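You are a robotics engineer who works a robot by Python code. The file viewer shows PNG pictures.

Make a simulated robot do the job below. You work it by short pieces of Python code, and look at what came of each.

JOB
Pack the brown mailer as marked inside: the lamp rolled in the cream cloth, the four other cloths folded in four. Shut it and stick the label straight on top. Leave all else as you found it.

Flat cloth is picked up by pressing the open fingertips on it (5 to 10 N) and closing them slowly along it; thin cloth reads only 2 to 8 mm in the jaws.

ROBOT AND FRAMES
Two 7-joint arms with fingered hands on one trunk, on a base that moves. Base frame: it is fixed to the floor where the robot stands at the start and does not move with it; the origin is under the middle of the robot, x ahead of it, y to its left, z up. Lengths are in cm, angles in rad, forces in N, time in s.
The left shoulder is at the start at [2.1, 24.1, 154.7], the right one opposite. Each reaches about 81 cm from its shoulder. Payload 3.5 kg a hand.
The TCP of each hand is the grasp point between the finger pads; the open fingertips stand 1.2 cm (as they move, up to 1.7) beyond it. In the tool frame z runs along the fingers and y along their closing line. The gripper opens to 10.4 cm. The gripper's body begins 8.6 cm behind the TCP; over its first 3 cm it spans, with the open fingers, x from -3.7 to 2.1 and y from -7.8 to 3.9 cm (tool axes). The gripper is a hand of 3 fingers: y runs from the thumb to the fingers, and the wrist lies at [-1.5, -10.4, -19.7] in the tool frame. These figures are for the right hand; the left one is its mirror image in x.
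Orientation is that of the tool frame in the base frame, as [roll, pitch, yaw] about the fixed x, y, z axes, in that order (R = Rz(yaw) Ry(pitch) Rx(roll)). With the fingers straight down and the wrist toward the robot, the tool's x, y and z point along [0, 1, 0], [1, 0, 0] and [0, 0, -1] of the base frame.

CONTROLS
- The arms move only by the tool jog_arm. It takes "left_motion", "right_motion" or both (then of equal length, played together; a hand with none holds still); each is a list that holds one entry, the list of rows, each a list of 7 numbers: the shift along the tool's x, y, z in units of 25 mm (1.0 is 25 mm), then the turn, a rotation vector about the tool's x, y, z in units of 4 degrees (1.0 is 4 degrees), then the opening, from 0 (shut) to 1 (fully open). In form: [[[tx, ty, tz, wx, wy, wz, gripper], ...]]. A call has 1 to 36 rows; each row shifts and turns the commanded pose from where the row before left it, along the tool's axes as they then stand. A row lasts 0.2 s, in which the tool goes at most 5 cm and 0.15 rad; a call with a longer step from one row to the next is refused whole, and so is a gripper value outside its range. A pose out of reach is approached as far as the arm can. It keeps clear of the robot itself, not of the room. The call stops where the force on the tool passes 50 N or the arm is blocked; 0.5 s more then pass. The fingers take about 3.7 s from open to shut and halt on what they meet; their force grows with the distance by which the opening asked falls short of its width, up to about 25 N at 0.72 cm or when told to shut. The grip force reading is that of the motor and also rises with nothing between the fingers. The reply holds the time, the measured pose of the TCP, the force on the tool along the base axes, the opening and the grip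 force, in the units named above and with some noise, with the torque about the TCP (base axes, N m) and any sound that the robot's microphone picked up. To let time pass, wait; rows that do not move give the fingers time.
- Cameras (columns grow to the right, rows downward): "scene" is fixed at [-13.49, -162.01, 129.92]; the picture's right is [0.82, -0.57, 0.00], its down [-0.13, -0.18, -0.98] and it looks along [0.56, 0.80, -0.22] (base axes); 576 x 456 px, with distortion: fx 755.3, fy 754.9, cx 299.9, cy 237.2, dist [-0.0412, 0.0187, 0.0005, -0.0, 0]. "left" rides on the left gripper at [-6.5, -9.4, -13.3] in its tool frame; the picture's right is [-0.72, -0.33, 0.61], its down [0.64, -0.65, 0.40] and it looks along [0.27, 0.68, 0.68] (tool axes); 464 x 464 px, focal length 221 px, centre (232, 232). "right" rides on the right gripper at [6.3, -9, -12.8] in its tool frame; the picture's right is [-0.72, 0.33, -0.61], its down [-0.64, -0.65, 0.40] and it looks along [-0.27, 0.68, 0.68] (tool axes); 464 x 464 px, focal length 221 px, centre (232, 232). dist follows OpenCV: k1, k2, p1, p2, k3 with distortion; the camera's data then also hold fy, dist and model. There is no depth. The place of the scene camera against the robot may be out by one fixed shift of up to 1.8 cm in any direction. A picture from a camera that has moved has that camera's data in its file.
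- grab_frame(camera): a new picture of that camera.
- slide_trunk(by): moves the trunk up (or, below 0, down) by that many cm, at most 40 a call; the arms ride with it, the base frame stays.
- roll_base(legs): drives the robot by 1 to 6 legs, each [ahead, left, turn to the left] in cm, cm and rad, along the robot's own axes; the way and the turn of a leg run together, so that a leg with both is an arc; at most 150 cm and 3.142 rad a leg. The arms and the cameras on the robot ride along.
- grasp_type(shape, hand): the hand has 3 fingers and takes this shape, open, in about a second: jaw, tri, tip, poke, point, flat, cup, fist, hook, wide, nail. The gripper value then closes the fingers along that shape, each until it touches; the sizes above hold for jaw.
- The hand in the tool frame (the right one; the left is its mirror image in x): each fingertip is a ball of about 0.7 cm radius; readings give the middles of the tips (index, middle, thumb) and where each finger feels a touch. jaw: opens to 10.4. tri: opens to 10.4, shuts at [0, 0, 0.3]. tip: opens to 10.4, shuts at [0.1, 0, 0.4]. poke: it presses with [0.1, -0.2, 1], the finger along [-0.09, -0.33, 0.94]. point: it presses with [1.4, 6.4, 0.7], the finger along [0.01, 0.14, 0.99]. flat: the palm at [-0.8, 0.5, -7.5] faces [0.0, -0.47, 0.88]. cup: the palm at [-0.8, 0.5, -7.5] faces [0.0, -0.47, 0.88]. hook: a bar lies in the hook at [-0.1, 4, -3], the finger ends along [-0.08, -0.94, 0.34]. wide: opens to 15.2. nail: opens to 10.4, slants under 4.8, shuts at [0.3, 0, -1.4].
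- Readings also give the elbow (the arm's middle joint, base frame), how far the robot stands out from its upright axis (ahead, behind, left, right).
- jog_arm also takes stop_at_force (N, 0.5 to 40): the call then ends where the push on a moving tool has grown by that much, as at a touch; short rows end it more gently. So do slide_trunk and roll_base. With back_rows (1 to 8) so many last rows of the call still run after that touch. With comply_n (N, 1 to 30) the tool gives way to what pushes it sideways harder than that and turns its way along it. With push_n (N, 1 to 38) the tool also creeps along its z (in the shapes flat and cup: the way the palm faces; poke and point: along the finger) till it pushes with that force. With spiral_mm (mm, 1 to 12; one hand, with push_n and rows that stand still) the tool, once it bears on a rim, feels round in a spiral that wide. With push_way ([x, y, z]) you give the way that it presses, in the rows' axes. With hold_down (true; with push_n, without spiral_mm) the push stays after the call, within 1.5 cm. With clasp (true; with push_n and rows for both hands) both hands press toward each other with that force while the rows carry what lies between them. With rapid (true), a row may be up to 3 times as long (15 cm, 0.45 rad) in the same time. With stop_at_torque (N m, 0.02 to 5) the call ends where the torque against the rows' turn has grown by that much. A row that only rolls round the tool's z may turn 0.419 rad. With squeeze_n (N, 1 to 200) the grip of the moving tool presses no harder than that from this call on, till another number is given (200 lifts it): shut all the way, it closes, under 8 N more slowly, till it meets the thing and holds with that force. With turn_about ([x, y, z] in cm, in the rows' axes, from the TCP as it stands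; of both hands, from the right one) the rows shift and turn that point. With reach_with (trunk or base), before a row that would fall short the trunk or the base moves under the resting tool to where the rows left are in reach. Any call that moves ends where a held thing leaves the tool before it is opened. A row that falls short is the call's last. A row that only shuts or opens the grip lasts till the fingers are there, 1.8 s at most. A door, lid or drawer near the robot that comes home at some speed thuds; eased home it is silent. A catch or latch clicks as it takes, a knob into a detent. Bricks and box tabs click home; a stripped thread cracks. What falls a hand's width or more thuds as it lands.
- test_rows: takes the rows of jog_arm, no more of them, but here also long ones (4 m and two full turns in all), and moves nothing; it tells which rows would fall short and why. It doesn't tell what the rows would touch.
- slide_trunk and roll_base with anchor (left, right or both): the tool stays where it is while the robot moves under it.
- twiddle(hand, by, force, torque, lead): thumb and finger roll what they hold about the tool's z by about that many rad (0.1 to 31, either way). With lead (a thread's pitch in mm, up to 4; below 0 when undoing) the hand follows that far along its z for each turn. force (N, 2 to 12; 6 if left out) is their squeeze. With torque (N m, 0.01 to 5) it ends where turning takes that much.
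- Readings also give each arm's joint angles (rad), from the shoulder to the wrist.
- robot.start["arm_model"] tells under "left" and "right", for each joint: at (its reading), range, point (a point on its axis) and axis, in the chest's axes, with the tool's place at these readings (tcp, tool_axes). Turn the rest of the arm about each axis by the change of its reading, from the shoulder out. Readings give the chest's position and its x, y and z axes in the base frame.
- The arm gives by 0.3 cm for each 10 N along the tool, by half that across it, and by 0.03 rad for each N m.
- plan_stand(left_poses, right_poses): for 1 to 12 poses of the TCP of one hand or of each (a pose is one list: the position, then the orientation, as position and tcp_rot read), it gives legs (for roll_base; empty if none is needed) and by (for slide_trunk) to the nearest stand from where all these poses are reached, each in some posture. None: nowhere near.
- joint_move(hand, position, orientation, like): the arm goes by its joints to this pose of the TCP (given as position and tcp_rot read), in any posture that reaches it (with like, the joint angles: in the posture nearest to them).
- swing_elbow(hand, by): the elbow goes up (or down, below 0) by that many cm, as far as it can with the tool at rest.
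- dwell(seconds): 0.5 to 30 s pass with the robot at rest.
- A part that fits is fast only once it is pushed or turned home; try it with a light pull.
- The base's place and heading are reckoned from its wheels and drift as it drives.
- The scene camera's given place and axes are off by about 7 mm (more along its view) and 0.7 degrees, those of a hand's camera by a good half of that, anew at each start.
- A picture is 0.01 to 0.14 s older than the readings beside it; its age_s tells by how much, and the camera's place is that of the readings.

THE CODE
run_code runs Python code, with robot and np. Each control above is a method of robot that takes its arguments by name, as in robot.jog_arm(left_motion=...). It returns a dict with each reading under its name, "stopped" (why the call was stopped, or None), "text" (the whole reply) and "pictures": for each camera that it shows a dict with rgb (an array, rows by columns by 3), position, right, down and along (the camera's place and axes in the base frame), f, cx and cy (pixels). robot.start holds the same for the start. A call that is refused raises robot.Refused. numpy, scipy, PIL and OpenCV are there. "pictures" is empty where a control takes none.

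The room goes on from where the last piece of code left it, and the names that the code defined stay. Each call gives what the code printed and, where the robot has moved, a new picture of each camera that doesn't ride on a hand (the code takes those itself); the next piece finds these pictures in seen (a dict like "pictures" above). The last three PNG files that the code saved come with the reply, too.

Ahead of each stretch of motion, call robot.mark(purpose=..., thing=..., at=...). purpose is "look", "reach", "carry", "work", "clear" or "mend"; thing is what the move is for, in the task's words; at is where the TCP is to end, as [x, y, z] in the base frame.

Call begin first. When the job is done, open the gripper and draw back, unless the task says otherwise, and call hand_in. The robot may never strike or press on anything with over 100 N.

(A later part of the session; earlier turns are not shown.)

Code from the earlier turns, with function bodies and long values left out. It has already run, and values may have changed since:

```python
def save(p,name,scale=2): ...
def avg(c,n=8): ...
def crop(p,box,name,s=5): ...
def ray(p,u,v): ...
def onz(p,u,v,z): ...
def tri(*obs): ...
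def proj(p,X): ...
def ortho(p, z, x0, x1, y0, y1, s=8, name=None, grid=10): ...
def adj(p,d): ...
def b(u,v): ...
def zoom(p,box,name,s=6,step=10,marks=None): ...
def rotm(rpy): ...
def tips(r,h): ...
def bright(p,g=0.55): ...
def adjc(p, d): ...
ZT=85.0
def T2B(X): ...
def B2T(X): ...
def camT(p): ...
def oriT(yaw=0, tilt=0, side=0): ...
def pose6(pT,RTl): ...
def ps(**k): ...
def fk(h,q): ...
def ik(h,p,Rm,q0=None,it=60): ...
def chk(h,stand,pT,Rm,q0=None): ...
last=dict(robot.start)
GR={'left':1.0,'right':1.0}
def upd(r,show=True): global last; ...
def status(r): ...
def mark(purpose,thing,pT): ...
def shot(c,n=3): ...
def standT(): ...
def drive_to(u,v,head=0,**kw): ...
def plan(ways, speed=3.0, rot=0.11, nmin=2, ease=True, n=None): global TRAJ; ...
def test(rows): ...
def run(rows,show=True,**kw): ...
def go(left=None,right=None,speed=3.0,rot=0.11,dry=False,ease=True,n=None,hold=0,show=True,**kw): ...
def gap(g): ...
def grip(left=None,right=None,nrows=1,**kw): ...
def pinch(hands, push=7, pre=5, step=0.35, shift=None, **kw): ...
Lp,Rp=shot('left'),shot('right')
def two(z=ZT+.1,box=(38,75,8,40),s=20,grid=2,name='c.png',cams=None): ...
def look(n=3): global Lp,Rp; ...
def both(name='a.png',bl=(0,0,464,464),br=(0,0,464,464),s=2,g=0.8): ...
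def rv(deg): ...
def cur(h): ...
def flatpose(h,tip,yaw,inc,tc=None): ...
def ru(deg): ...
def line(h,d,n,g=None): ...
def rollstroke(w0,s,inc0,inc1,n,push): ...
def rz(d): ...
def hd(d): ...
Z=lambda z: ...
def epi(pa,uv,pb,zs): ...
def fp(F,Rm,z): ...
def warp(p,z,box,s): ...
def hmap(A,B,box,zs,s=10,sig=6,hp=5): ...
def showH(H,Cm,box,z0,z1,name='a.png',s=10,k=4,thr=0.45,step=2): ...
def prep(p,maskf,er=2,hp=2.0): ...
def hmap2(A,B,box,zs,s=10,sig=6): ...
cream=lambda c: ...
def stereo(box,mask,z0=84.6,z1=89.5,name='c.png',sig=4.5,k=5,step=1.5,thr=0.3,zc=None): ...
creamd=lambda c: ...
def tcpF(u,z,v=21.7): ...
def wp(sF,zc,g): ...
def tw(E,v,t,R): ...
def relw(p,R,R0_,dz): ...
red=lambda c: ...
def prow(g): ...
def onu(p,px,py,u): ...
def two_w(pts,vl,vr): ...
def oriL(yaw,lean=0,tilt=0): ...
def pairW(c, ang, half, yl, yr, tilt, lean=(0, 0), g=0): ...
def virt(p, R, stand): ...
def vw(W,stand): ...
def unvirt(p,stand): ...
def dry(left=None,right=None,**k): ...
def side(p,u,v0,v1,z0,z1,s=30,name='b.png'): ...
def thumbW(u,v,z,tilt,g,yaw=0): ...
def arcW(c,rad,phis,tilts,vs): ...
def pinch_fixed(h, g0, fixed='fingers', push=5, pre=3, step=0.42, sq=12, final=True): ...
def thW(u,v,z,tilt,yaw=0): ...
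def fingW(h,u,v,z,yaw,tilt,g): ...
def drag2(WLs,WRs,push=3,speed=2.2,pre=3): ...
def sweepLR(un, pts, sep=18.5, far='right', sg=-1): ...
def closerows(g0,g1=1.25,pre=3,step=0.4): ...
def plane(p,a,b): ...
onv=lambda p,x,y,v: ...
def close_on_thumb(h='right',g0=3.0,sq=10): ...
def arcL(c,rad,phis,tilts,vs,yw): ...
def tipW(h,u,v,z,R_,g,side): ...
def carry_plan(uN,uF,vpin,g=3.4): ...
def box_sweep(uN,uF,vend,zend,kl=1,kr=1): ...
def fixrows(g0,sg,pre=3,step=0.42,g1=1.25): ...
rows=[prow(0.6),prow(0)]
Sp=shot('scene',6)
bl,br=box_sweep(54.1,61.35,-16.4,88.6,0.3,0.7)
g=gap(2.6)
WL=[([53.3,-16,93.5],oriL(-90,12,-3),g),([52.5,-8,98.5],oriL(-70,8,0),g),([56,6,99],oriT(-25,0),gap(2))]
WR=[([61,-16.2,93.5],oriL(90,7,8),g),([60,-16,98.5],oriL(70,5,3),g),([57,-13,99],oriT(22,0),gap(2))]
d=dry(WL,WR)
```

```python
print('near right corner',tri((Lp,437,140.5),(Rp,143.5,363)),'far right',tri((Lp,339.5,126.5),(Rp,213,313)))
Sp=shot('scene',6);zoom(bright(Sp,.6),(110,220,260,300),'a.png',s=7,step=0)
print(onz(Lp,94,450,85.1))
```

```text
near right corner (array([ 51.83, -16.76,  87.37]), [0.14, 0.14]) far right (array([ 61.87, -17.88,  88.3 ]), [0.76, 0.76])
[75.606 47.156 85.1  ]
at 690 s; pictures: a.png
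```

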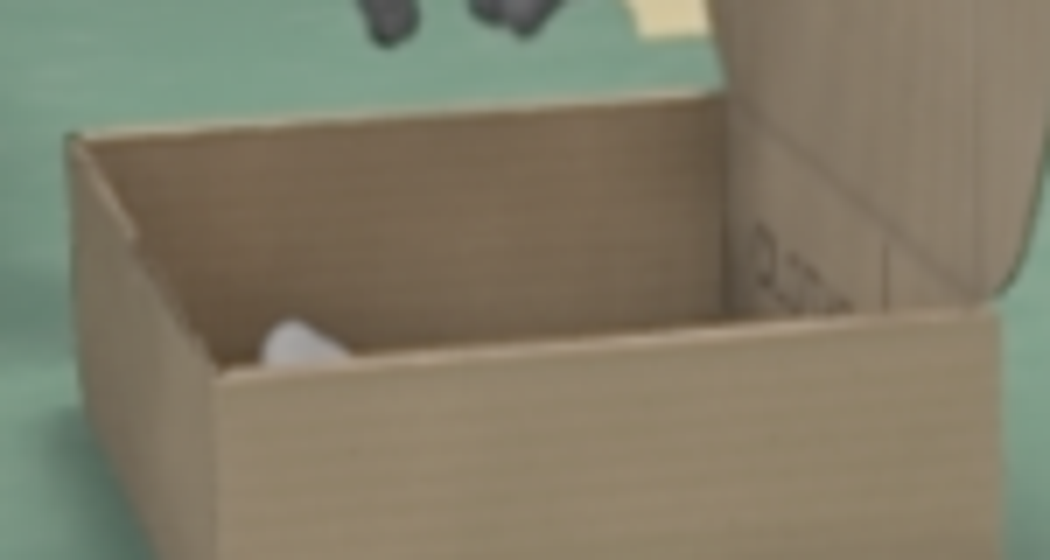

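```python
mark('reach','yellow cloth',[77,50.5,86.3])
r=drive_to(15,56,0)
g=gap(1.7)
WL=[([66,62,96],oriT(-20,0),g),([72,67.5,92],oriT(-15,-1),g)]
WR=[([66,44,96],oriT(20,0),g),([72,49.5,92],oriT(18,-1),g)]
d=dry(WL,WR);print(d)
if d=='OK':
    r=go(left=WL,right=WR,speed=3)
    look(4);both('a.png',s=2);two(z=ZT+.1,box=(62,106,42,82),s=16,grid=2,name='b.png')
```

```text
t 692.8 stopped: None
  left [58.17 53.7  99.01] z [ 0. -0. -1.] y [ 0.9  -0.43  0.  ] F [ 0.5 -0.4 -0.6] gap 2.03 gf 0.0 elb [ 47.  87. 114.]
  right [59.21 34.67 99.09] z [-0.  0. -1.] y [0.93 0.38 0.  ] F [ 0.7 -0.4 -0.2] gap 2.04 gf 0.1 elb [ 32.  10. 109.]
stand (array([15.473, 56.273]), np.float64(-0.00243576184488159)) [32.41, 49.29, 126.62]
OK
t 695.3 stopped: None
  left [72.01 67.52 91.98] z [-0.01  0.   -1.  ] y [ 0.97 -0.26 -0.01] F [ 0.3 -0.6  0. ] gap 1.7 gf 0.0 elb [ 44.  93. 114.]
  right [71.96 49.49 92.01] z [-0.01 -0.01 -1.  ] y [ 0.95  0.31 -0.02] F [ 1.  -0.2 -0.3] gap 1.76 gf 0.1 elb [ 42.  27. 107.]
  > left joints allow a turn about the tool's z of: [1.396, -1.745]
  > right joints allow a turn about the tool's z of: [1.571, -1.396]
at 695 s; pictures: scene, a.png, b.png
```

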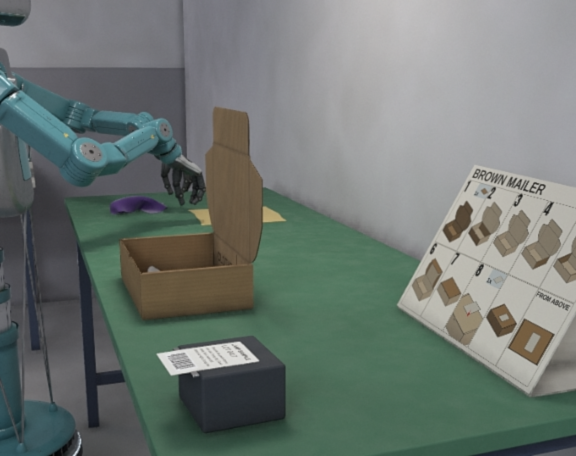

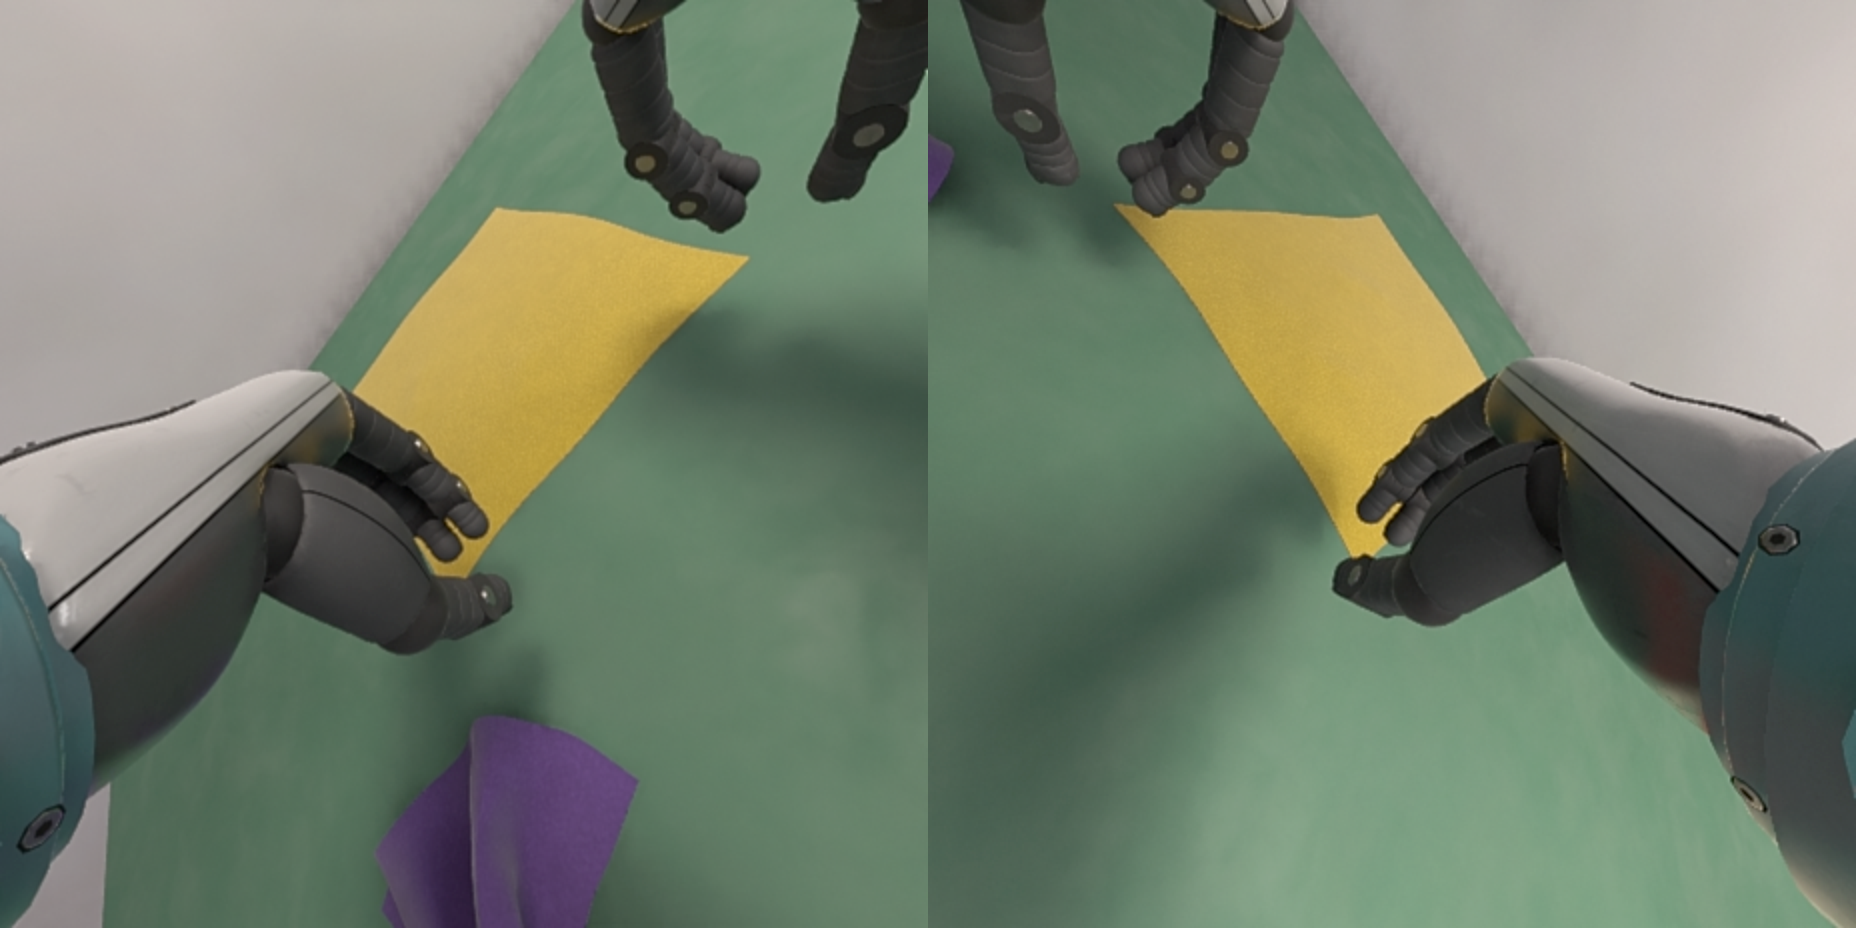

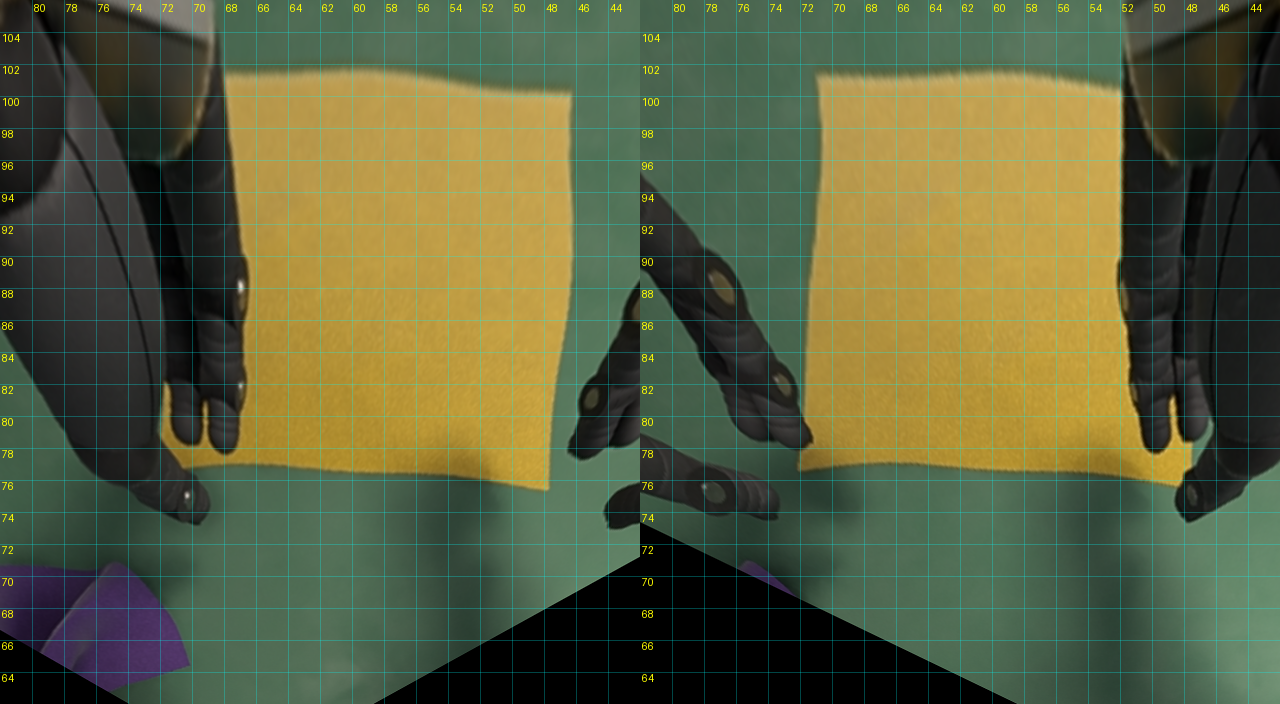

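```python
g,tl=1.7,-3
WL=[fingW('left',77.8,68.5,88,-16,tl,g),fingW('left',78.9,68.6,86.0,-16,tl,g)];WR=[fingW('right',77,50.9,88,18,tl,g),fingW('right',78.0,51.0,86.0,18,tl,g)]
DL=[fingW('left',69.7,64.8,86.0,-15,tl,g),fingW('left',46.3,61.6,86.0,-14,tl,g)];DR=[fingW('right',69.1,47.2,86.0,19,tl,g),fingW('right',46.3,44.0,86.0,20,tl,g)]
d=dry(WL+DL,WR+DR);print(d)
if d=='OK':
    r=go(left=WL,right=WR,speed=2,show=False)
    mark('carry','yellow cloth',DR[-1][0])
    r=drag2(DL,DR)
    look(4);two(z=ZT+.1,box=(38,76,32,72),s=16,grid=2,name='b.png')
```

```text
OK
t 701.6 stopped: None
  left [44.63 61.76 86.31] z [-0.05  0.01 -1.  ] y [ 0.97 -0.24 -0.05] F [ 0.8 -0.8  1. ] gap 1.81 gf 0.0 elb [ 35.  93. 104.]
  right [44.79 43.64 86.33] z [-0.05 -0.02 -1.  ] y [ 0.94  0.34 -0.05] F [ 1.5 -0.1  0. ] gap 1.85 gf 0.0 elb [ 23.  15. 102.]
  > left joints allow a turn about the tool's z of: [4.712, -0.175]
  > right joints allow a turn about the tool's z of: [1.222, -5.061]
at 702 s; pictures: scene, b.png
```

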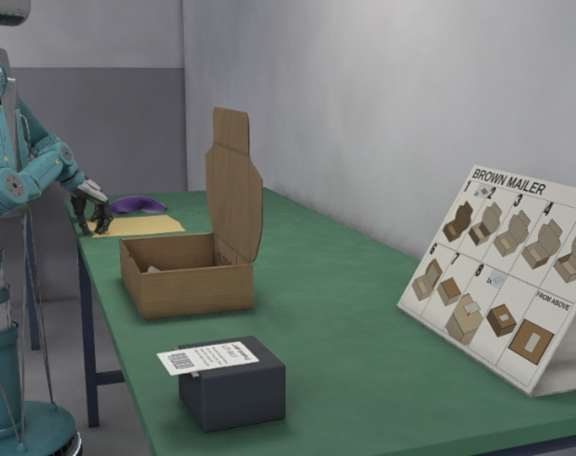

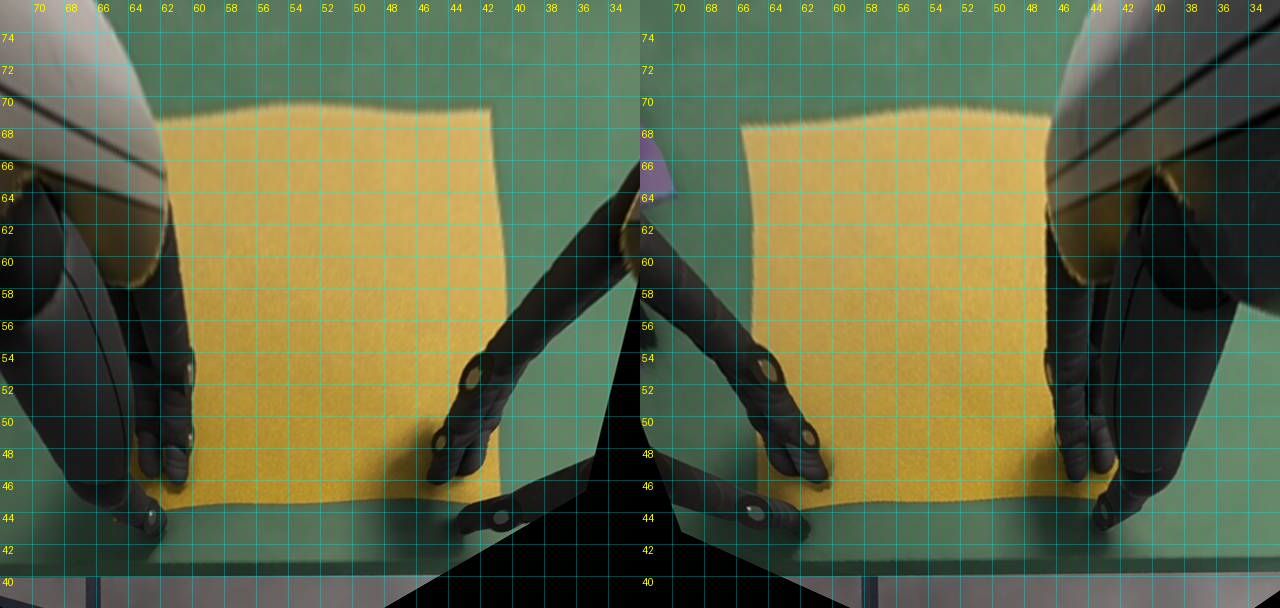

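```python
import inspect
look(3);both('a.png');two(ZT+.15,(38,76,34,72),14,2,'c.png')
print(cur('left')[0],cur('right')[0],standT(),GR)
vc=53.0
WL=[([44.8,61.7,88.6],oriT(-14,-3),gap(2.2)),([48.0,59.5,90.5],oriL(-50,2,0),gap(4)),([48.0,54.5,90.0],oriL(-85,2,0.5),gap(5.5)),([47.3,vc,89.0],oriL(-90,2,0.5),gap(5.5))]
WR=[([45.2,43.6,88.8],oriT(20,-3),gap(2.2)),([54,44.5,91],oriL(50,2,0),gap(4)),([64,50,90.5],oriL(85,2,0.5),gap(5.5)),([65.9,vc,89.0],oriL(90,2,0.5),gap(5.5))]
print(dry(WL,WR))
```

```text
[44.633 61.757 86.31 ] [44.786 43.638 86.33 ] (array([15.474, 56.304]), np.float64(-0.00243576184488159)) {'left': 0.1640926640926641, 'right': 0.1640926640926641}
OK
at 702 s; pictures: scene, a.png, c.png
```

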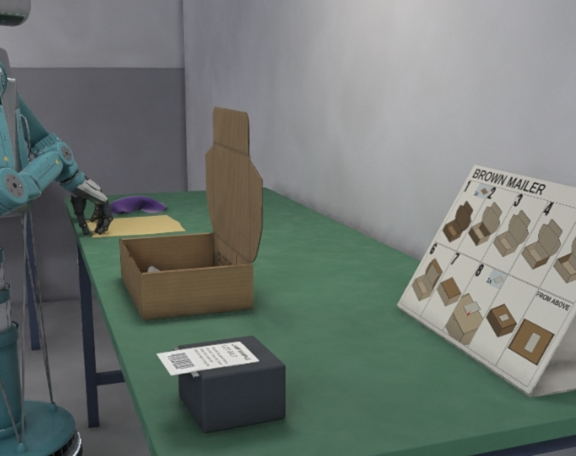

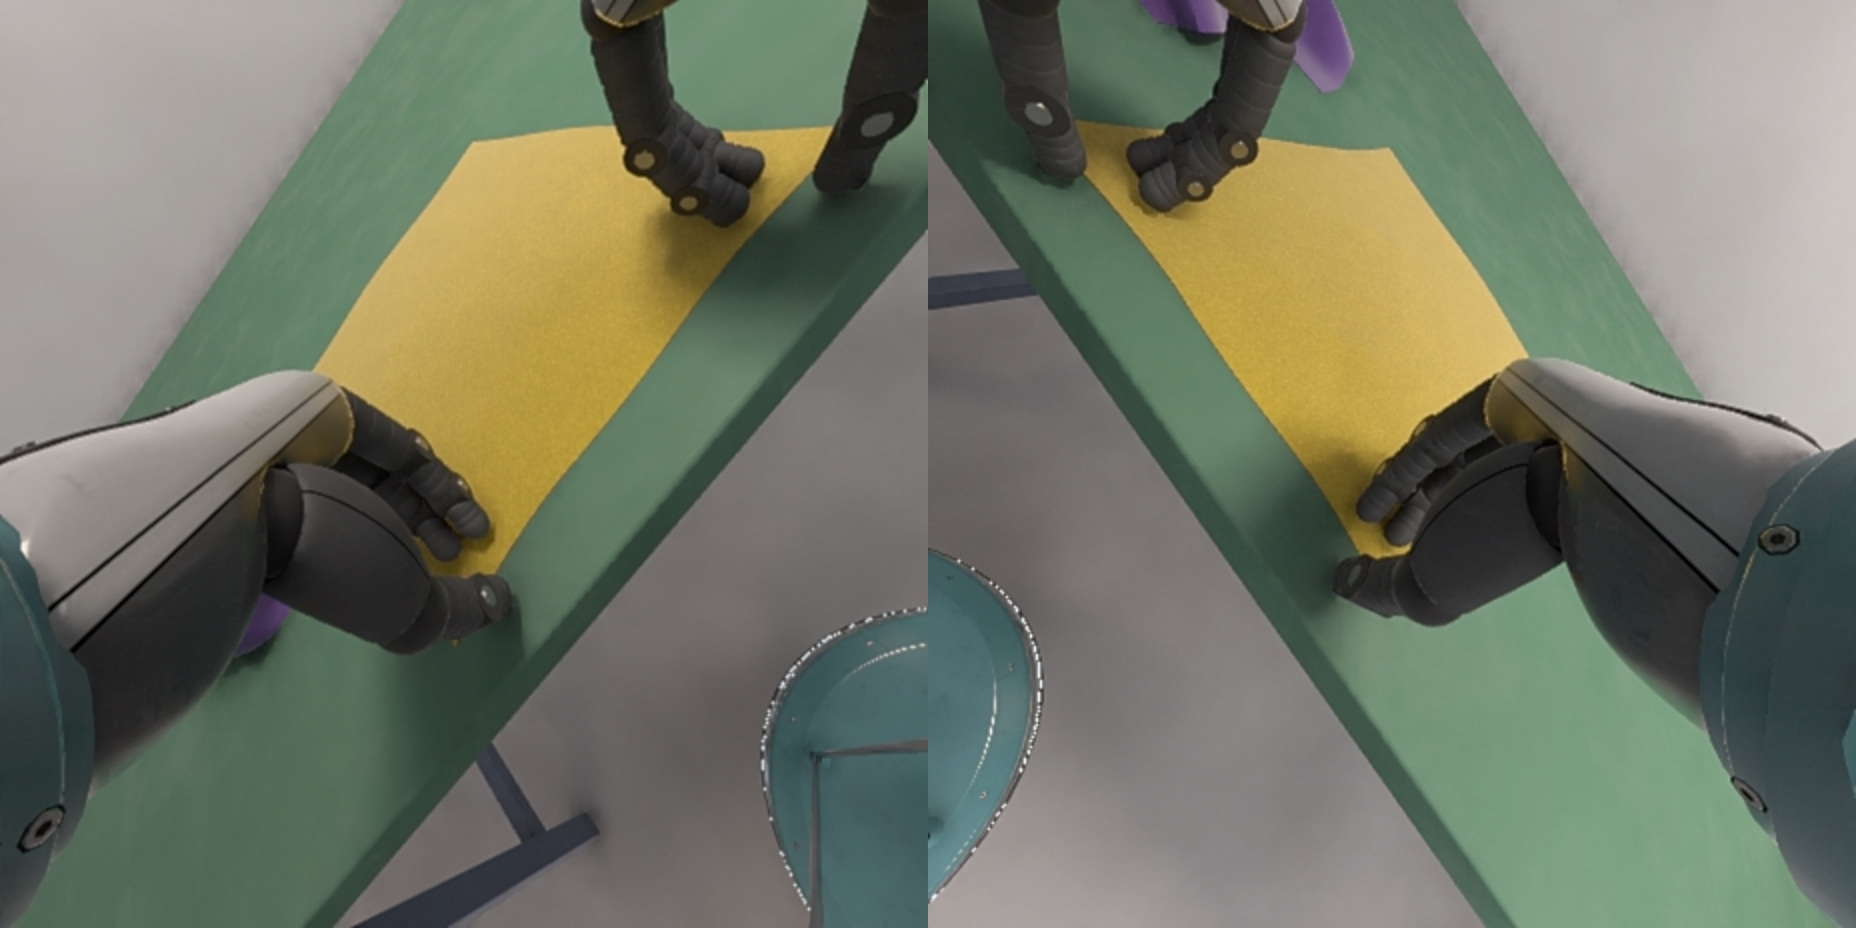

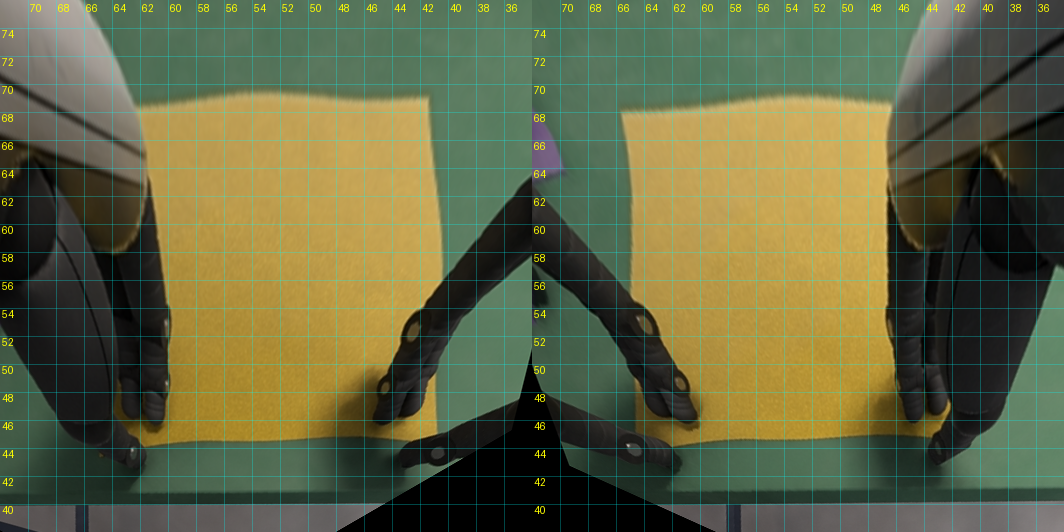

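```python
WL=[([44.8,61.7,88.4],oriT(-14,-3),gap(2.0)),([48.0,59.5,90.3],oriL(-50,2,0),gap(4)),([48.0,54.5,89.8],oriL(-85,2,0.5),gap(5.5)),([47.4,52.9,88.3],oriL(-90,2,0.5),gap(5.5)),([47.4,52.9,86.45],oriL(-90,2,0.5),gap(5.5))]
WR=[([45.2,43.6,88.6],oriT(20,-3),gap(2.0)),([54,44.5,91],oriL(50,2,0),gap(4)),([64,50,90.3],oriL(85,2,0.5),gap(5.5)),([66.0,53.3,88.3],oriL(90,2,0.5),gap(5.5)),([66.0,53.3,86.45],oriL(90,2,0.5),gap(5.5))]
print(dry(WL,WR))
mark('reach','yellow cloth',WR[-1][0])
r=go(left=WL,right=WR,speed=2.6)
look(3);both('a.png');two(ZT+.15,(38,76,34,72),14,2,'c.png')
```

```text
OK
t 705.4 stopped: None
  left [47.44 52.88 86.35] z [ 0.03 -0.01 -1.  ] y [ 0.   -1.    0.01] F [ 0.6 -0.3  0.1] gap 5.37 gf 0.0 elb [ 44.  91. 112.]
  right [65.99 53.41 86.37] z [ 0.03  0.01 -1.  ] y [-0.    1.    0.01] F [ 1.1 -0.2  0.1] gap 5.36 gf 0.0 elb [ 44.  27. 108.]
  > left joints allow a turn about the tool's z of: [3.142, -1.92]
  > right joints allow a turn about the tool's z of: [2.618, -0.524]
at 705 s; pictures: scene, a.png, c.png
```

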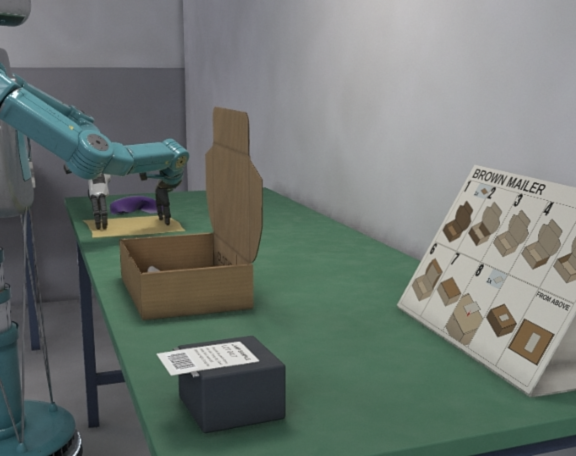

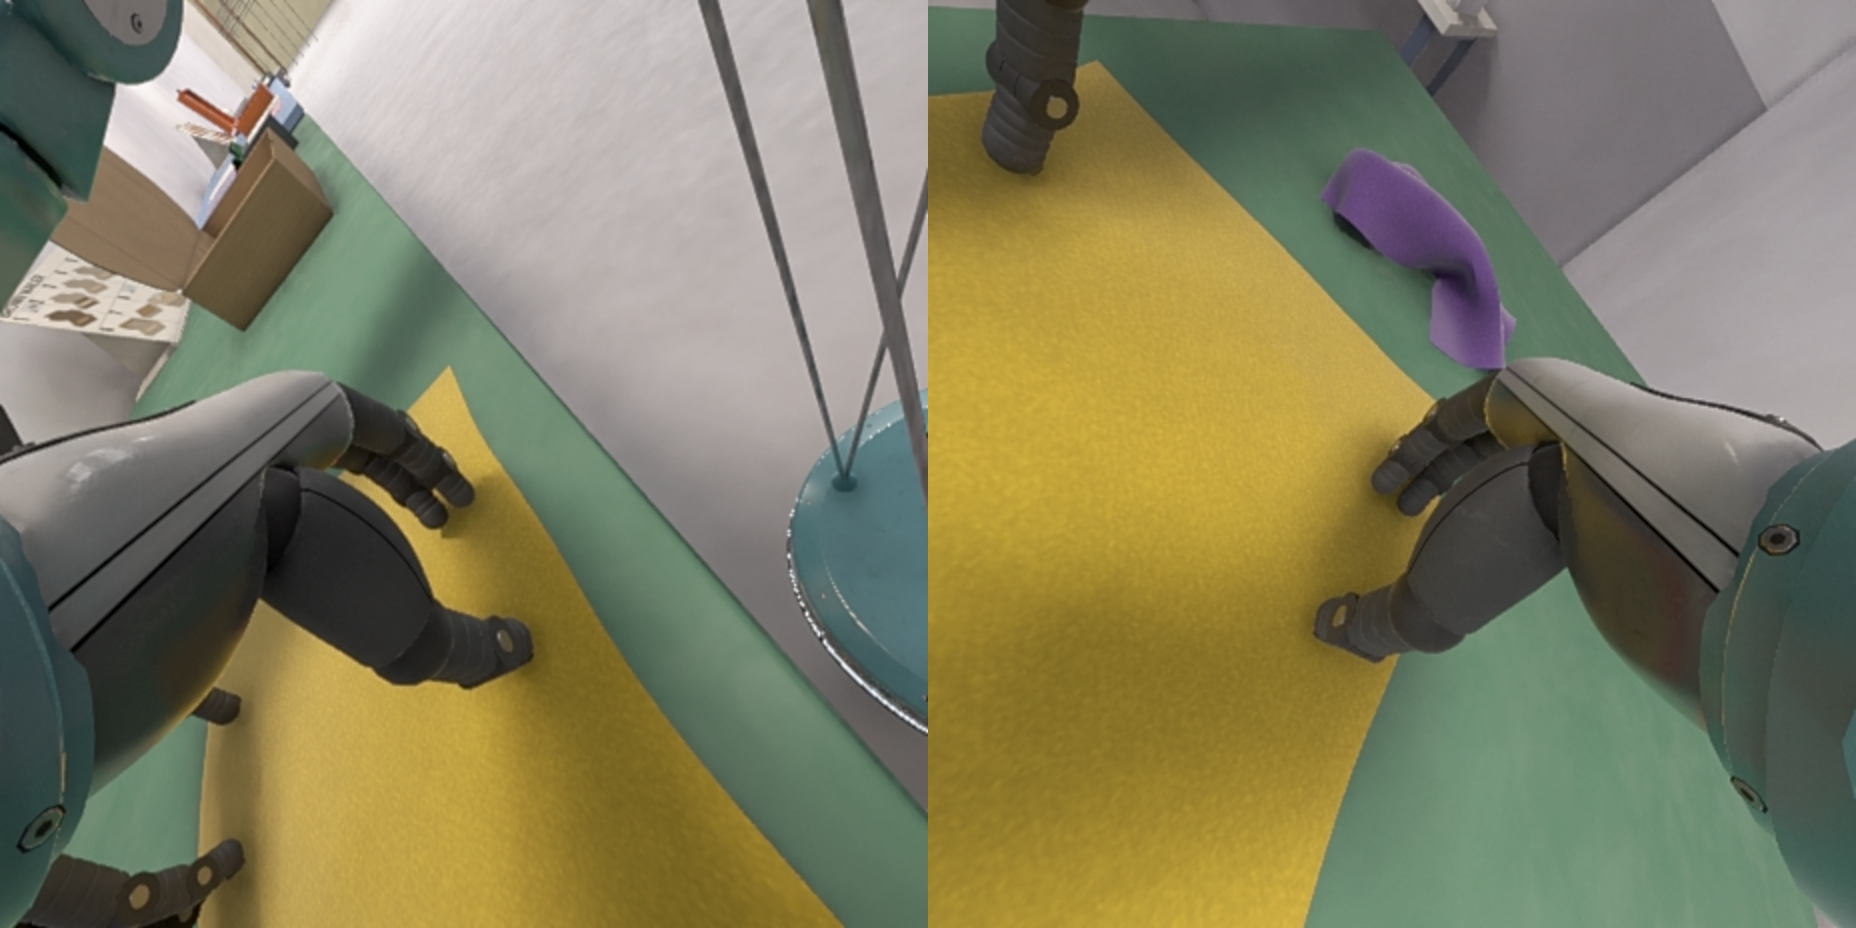

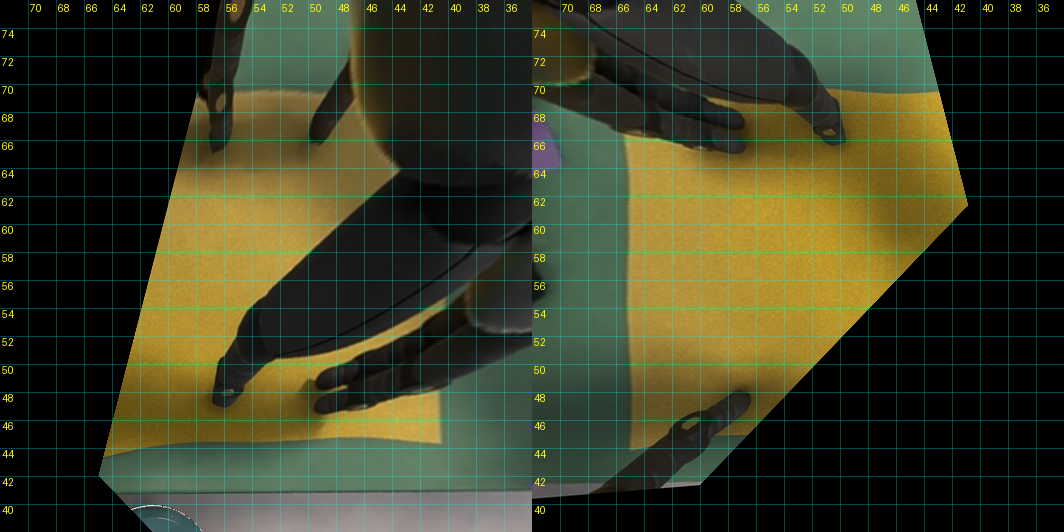

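```python
mark('work','yellow cloth',cur('right')[0])
r=run({'left':closerows(5.5),'right':closerows(5.5)},push_n=6,squeeze_n=12)
look(2);both('a.png')
```

```text
t 711.6 stopped: stopped in row 10 (left hand): the held thing left the tool; the commanded pose is now the measured one
  left [47.4  52.83 86.02] z [ 0.03 -0.01 -1.  ] y [ 0.   -1.    0.01] F [0.6 0.1 3.8] gap 2.99 gf 0.1 elb [ 44.  91. 112.]
  right [66.04 53.63 86.32] z [ 0.03  0.01 -1.  ] y [-0.    1.    0.01] F [0.8 0.1 2.5] gap 2.92 gf 0.1 elb [ 44.  27. 108.]
  > left_mean force: [0.51, -0.82, 5.59]
  > left_touch: [-, -, [-0.34, -2.55, 1.23]]
  > right_mean force: [0.7, -0.22, 5.75]
  > left joints allow a turn about the tool's z of: [3.142, -2.094]
  > right joints allow a turn about the tool's z of: [2.443, -0.524]
  > stopped in row 10 (left hand): the held thing left the tool; the commanded pose is now the measured one
at 712 s; pictures: scene, a.png
```

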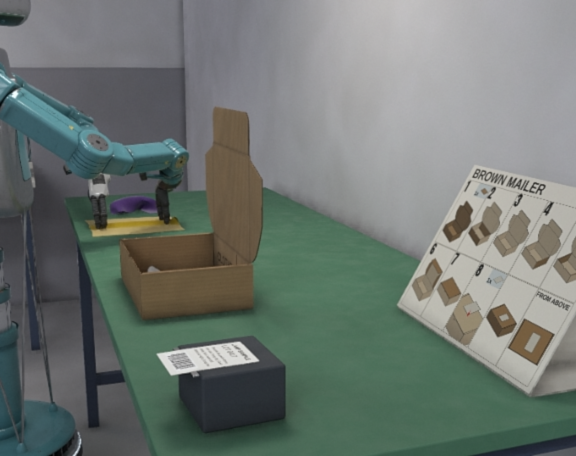

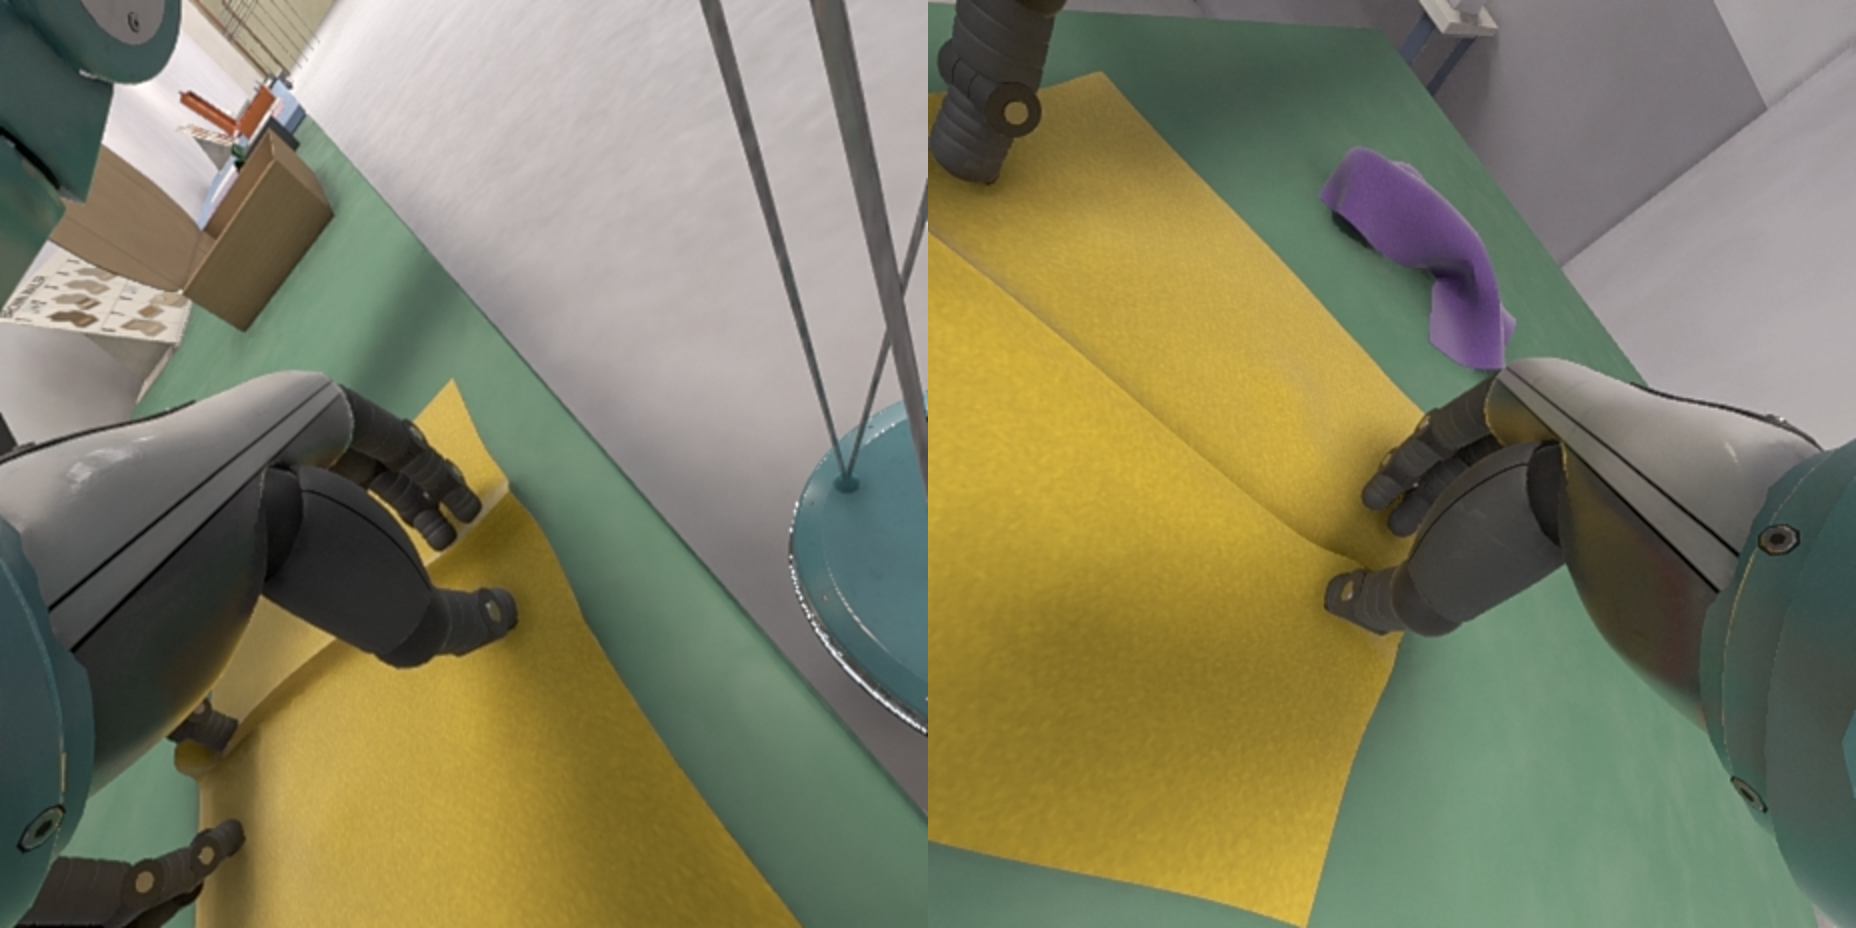

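```python
r=run({'left':closerows(3.05,pre=2),'right':closerows(3.05,pre=2)},push_n=6,squeeze_n=12)
look(2);both('a.png')
```

```text
t 713.4 stopped: stopped in row 4 (left hand): the held thing left the tool; the commanded pose is now the measured one
  left [47.42 52.76 85.97] z [ 0.03 -0.01 -1.  ] y [ 0.   -1.    0.01] F [0.4 0.9 5.6] gap 2.2 gf 0.1 elb [ 44.  91. 112.]
  right [66.01 53.61 86.06] z [ 0.03  0.01 -1.  ] y [-0.    1.    0.01] F [ 0.7 -0.3  0. ] gap 1.77 gf 8.1 elb [ 44.  27. 108.]
  > left_mean force: [0.44, -0.64, 3.85]
  > right_mean force: [0.73, -0.42, 3.76]
  > left joints allow a turn about the tool's z of: [3.142, -2.094]
  > right joints allow a turn about the tool's z of: [2.443, -0.524]
  > stopped in row 4 (left hand): the held thing left the tool; the commanded pose is now the measured one
at 714 s; pictures: scene, a.png
```

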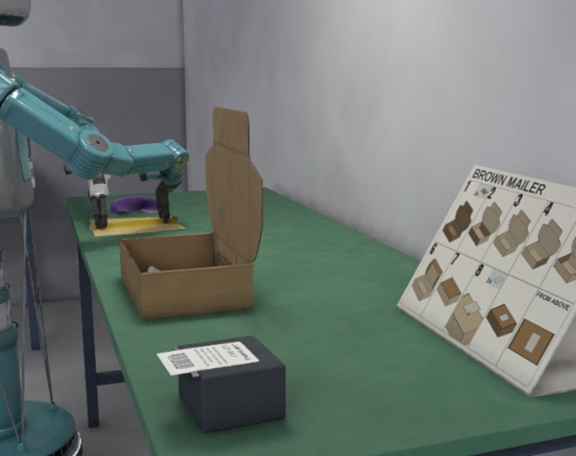

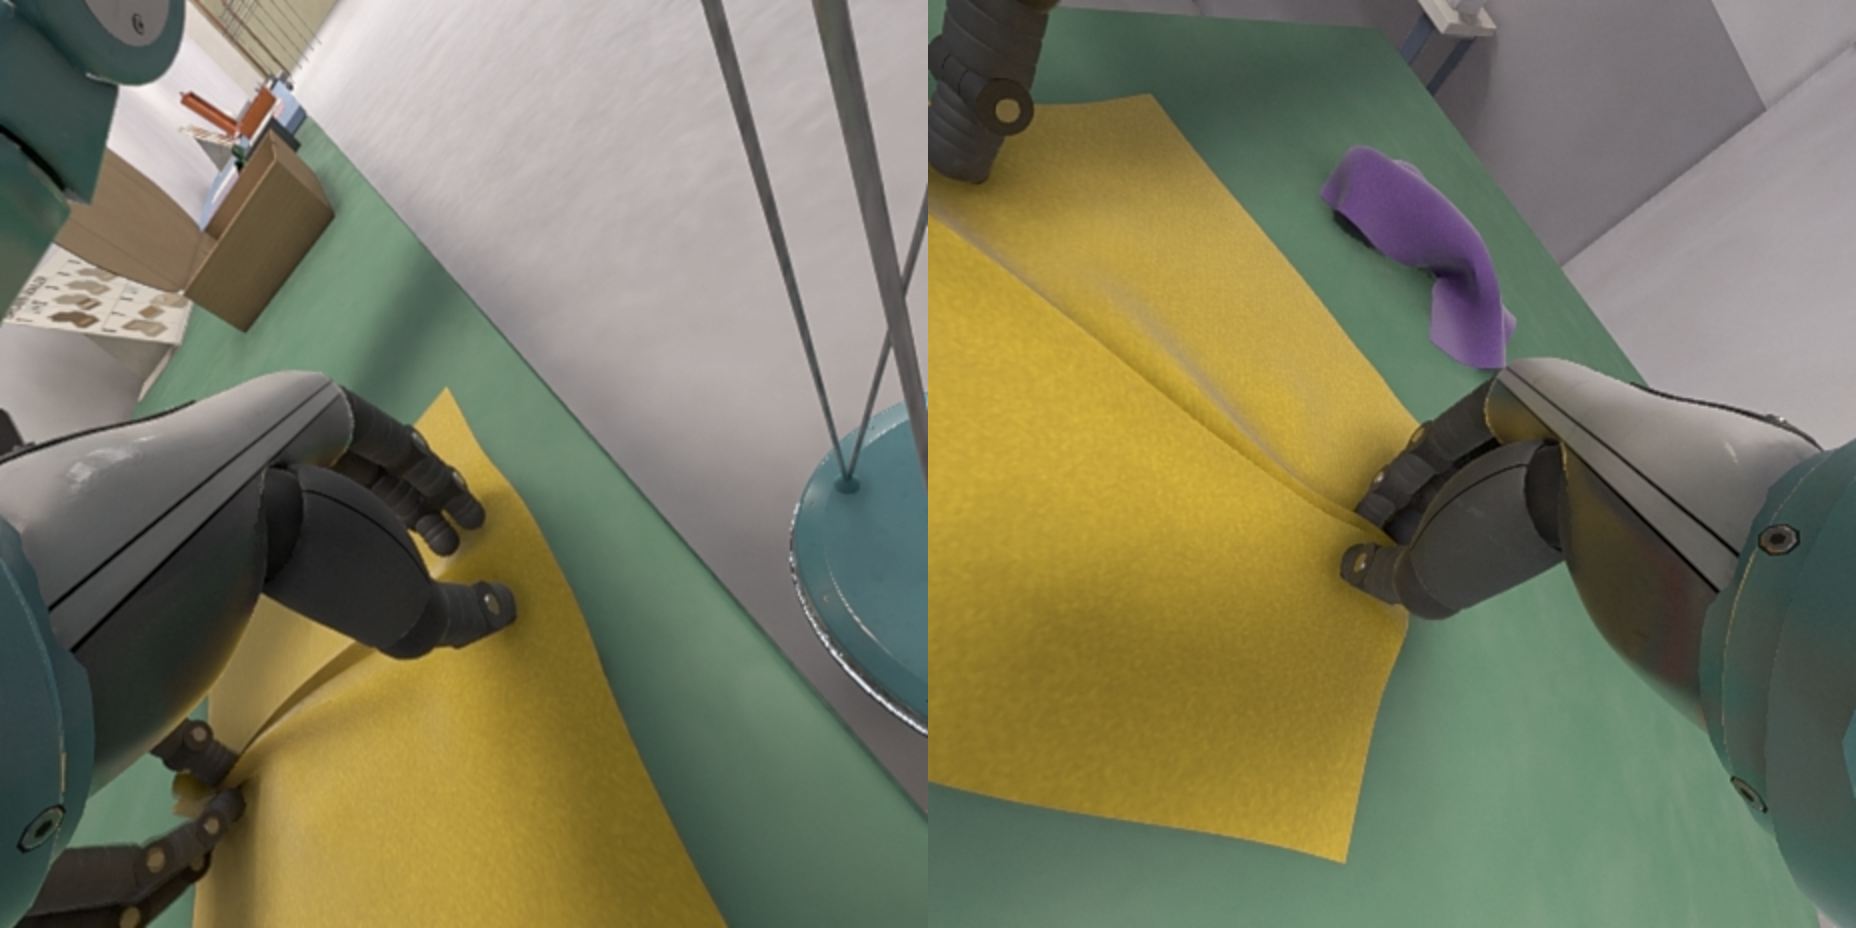

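```python
look(4);both('a.png',(60,160,340,440),(0,20,280,300),3.3);two(ZT+.15,(38,76,34,72),14,2,'c.png')
print(tips(last,'left'));print([B2T(x).round(2) for x in tips(last,'left')],[B2T(x).round(2) for x in tips(last,'right')]);print(last['text'][:1500])
```

```text
[[58.571 36.444 85.908]
 [60.295 36.146 85.913]
 [60.205 40.206 85.932]]
[array([46.8 , 50.68, 85.91]), array([48.54, 50.85, 85.91]), array([47.38, 54.74, 85.93])] [array([65.5 , 54.76, 85.9 ]), array([67.11, 54.81, 85.87]), array([65.85, 52.93, 86.  ])]
t: 713.4
left_position: [59.72, 38.29, 86.25]
left_tcp_rot: [3.128, -0.033, -0.268]
left_force: [0.6, 0.8, 5.6]
left_mean force: [0.44, -0.64, 3.85]
left_moment: [-0.13, 0.13, -0.04]
left_finger_gap: 2.2
left_grasp_force: 0.1
left_shape: jaw
left_fingertips: [[-0.63, 2.08, 0.35], [1.11, 1.91, 0.4], [-0.05, -1.98, 0.29]]
left_joint angles: [1.115, 0.445, -1.677, 1.888, 1.007, -0.759, -0.072]
left_elbow: [66.8, 75.6, 111.6]
right_position: [77.87, 34.17, 86.06]
right_tcp_rot: [3.133, 0.031, 2.874]
right_force: [0.6, -0.5, 0.0]
right_mean force: [0.73, -0.42, 3.76]
right_moment: [0.13, 0.06, 0.09]
right_finger_gap: 1.77
right_grasp_force: 8.1
right_shape: jaw
right_fingertips: [[0.52, 1.15, 0.15], [-1.09, 1.2, 0.23], [0.16, -0.68, 0.05]]
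right_joint angles: [0.949, 0.239, -0.991, 1.108, 1.339, -1.143, -1.033]
right_elbow: [49.6, 14.7, 108.3]
left joints allow a turn about the tool's z of: [3.142, -2.094]
right joints allow a turn about the tool's z of: [2.443, -0.524]
trunk travel left (down, up): [-36.0, 39.4]
robot x, y, heading: [29.86, 50.18, -0.271]
stands out: [57.0, 24.0, 40.0, 37.0]
chest position: [32.37, 49.33, 126.64]
chest axes: [[0.9608, -0.2644, -0.0838], [0.2654, 0.9642, -0.0002], [0.0809, -0.0221, 0.9965]]
stopped in row 4 (left hand): the held thing left the tool; the commanded pose is now the measured one
at 714 s; pictures: a.png, c.png
```

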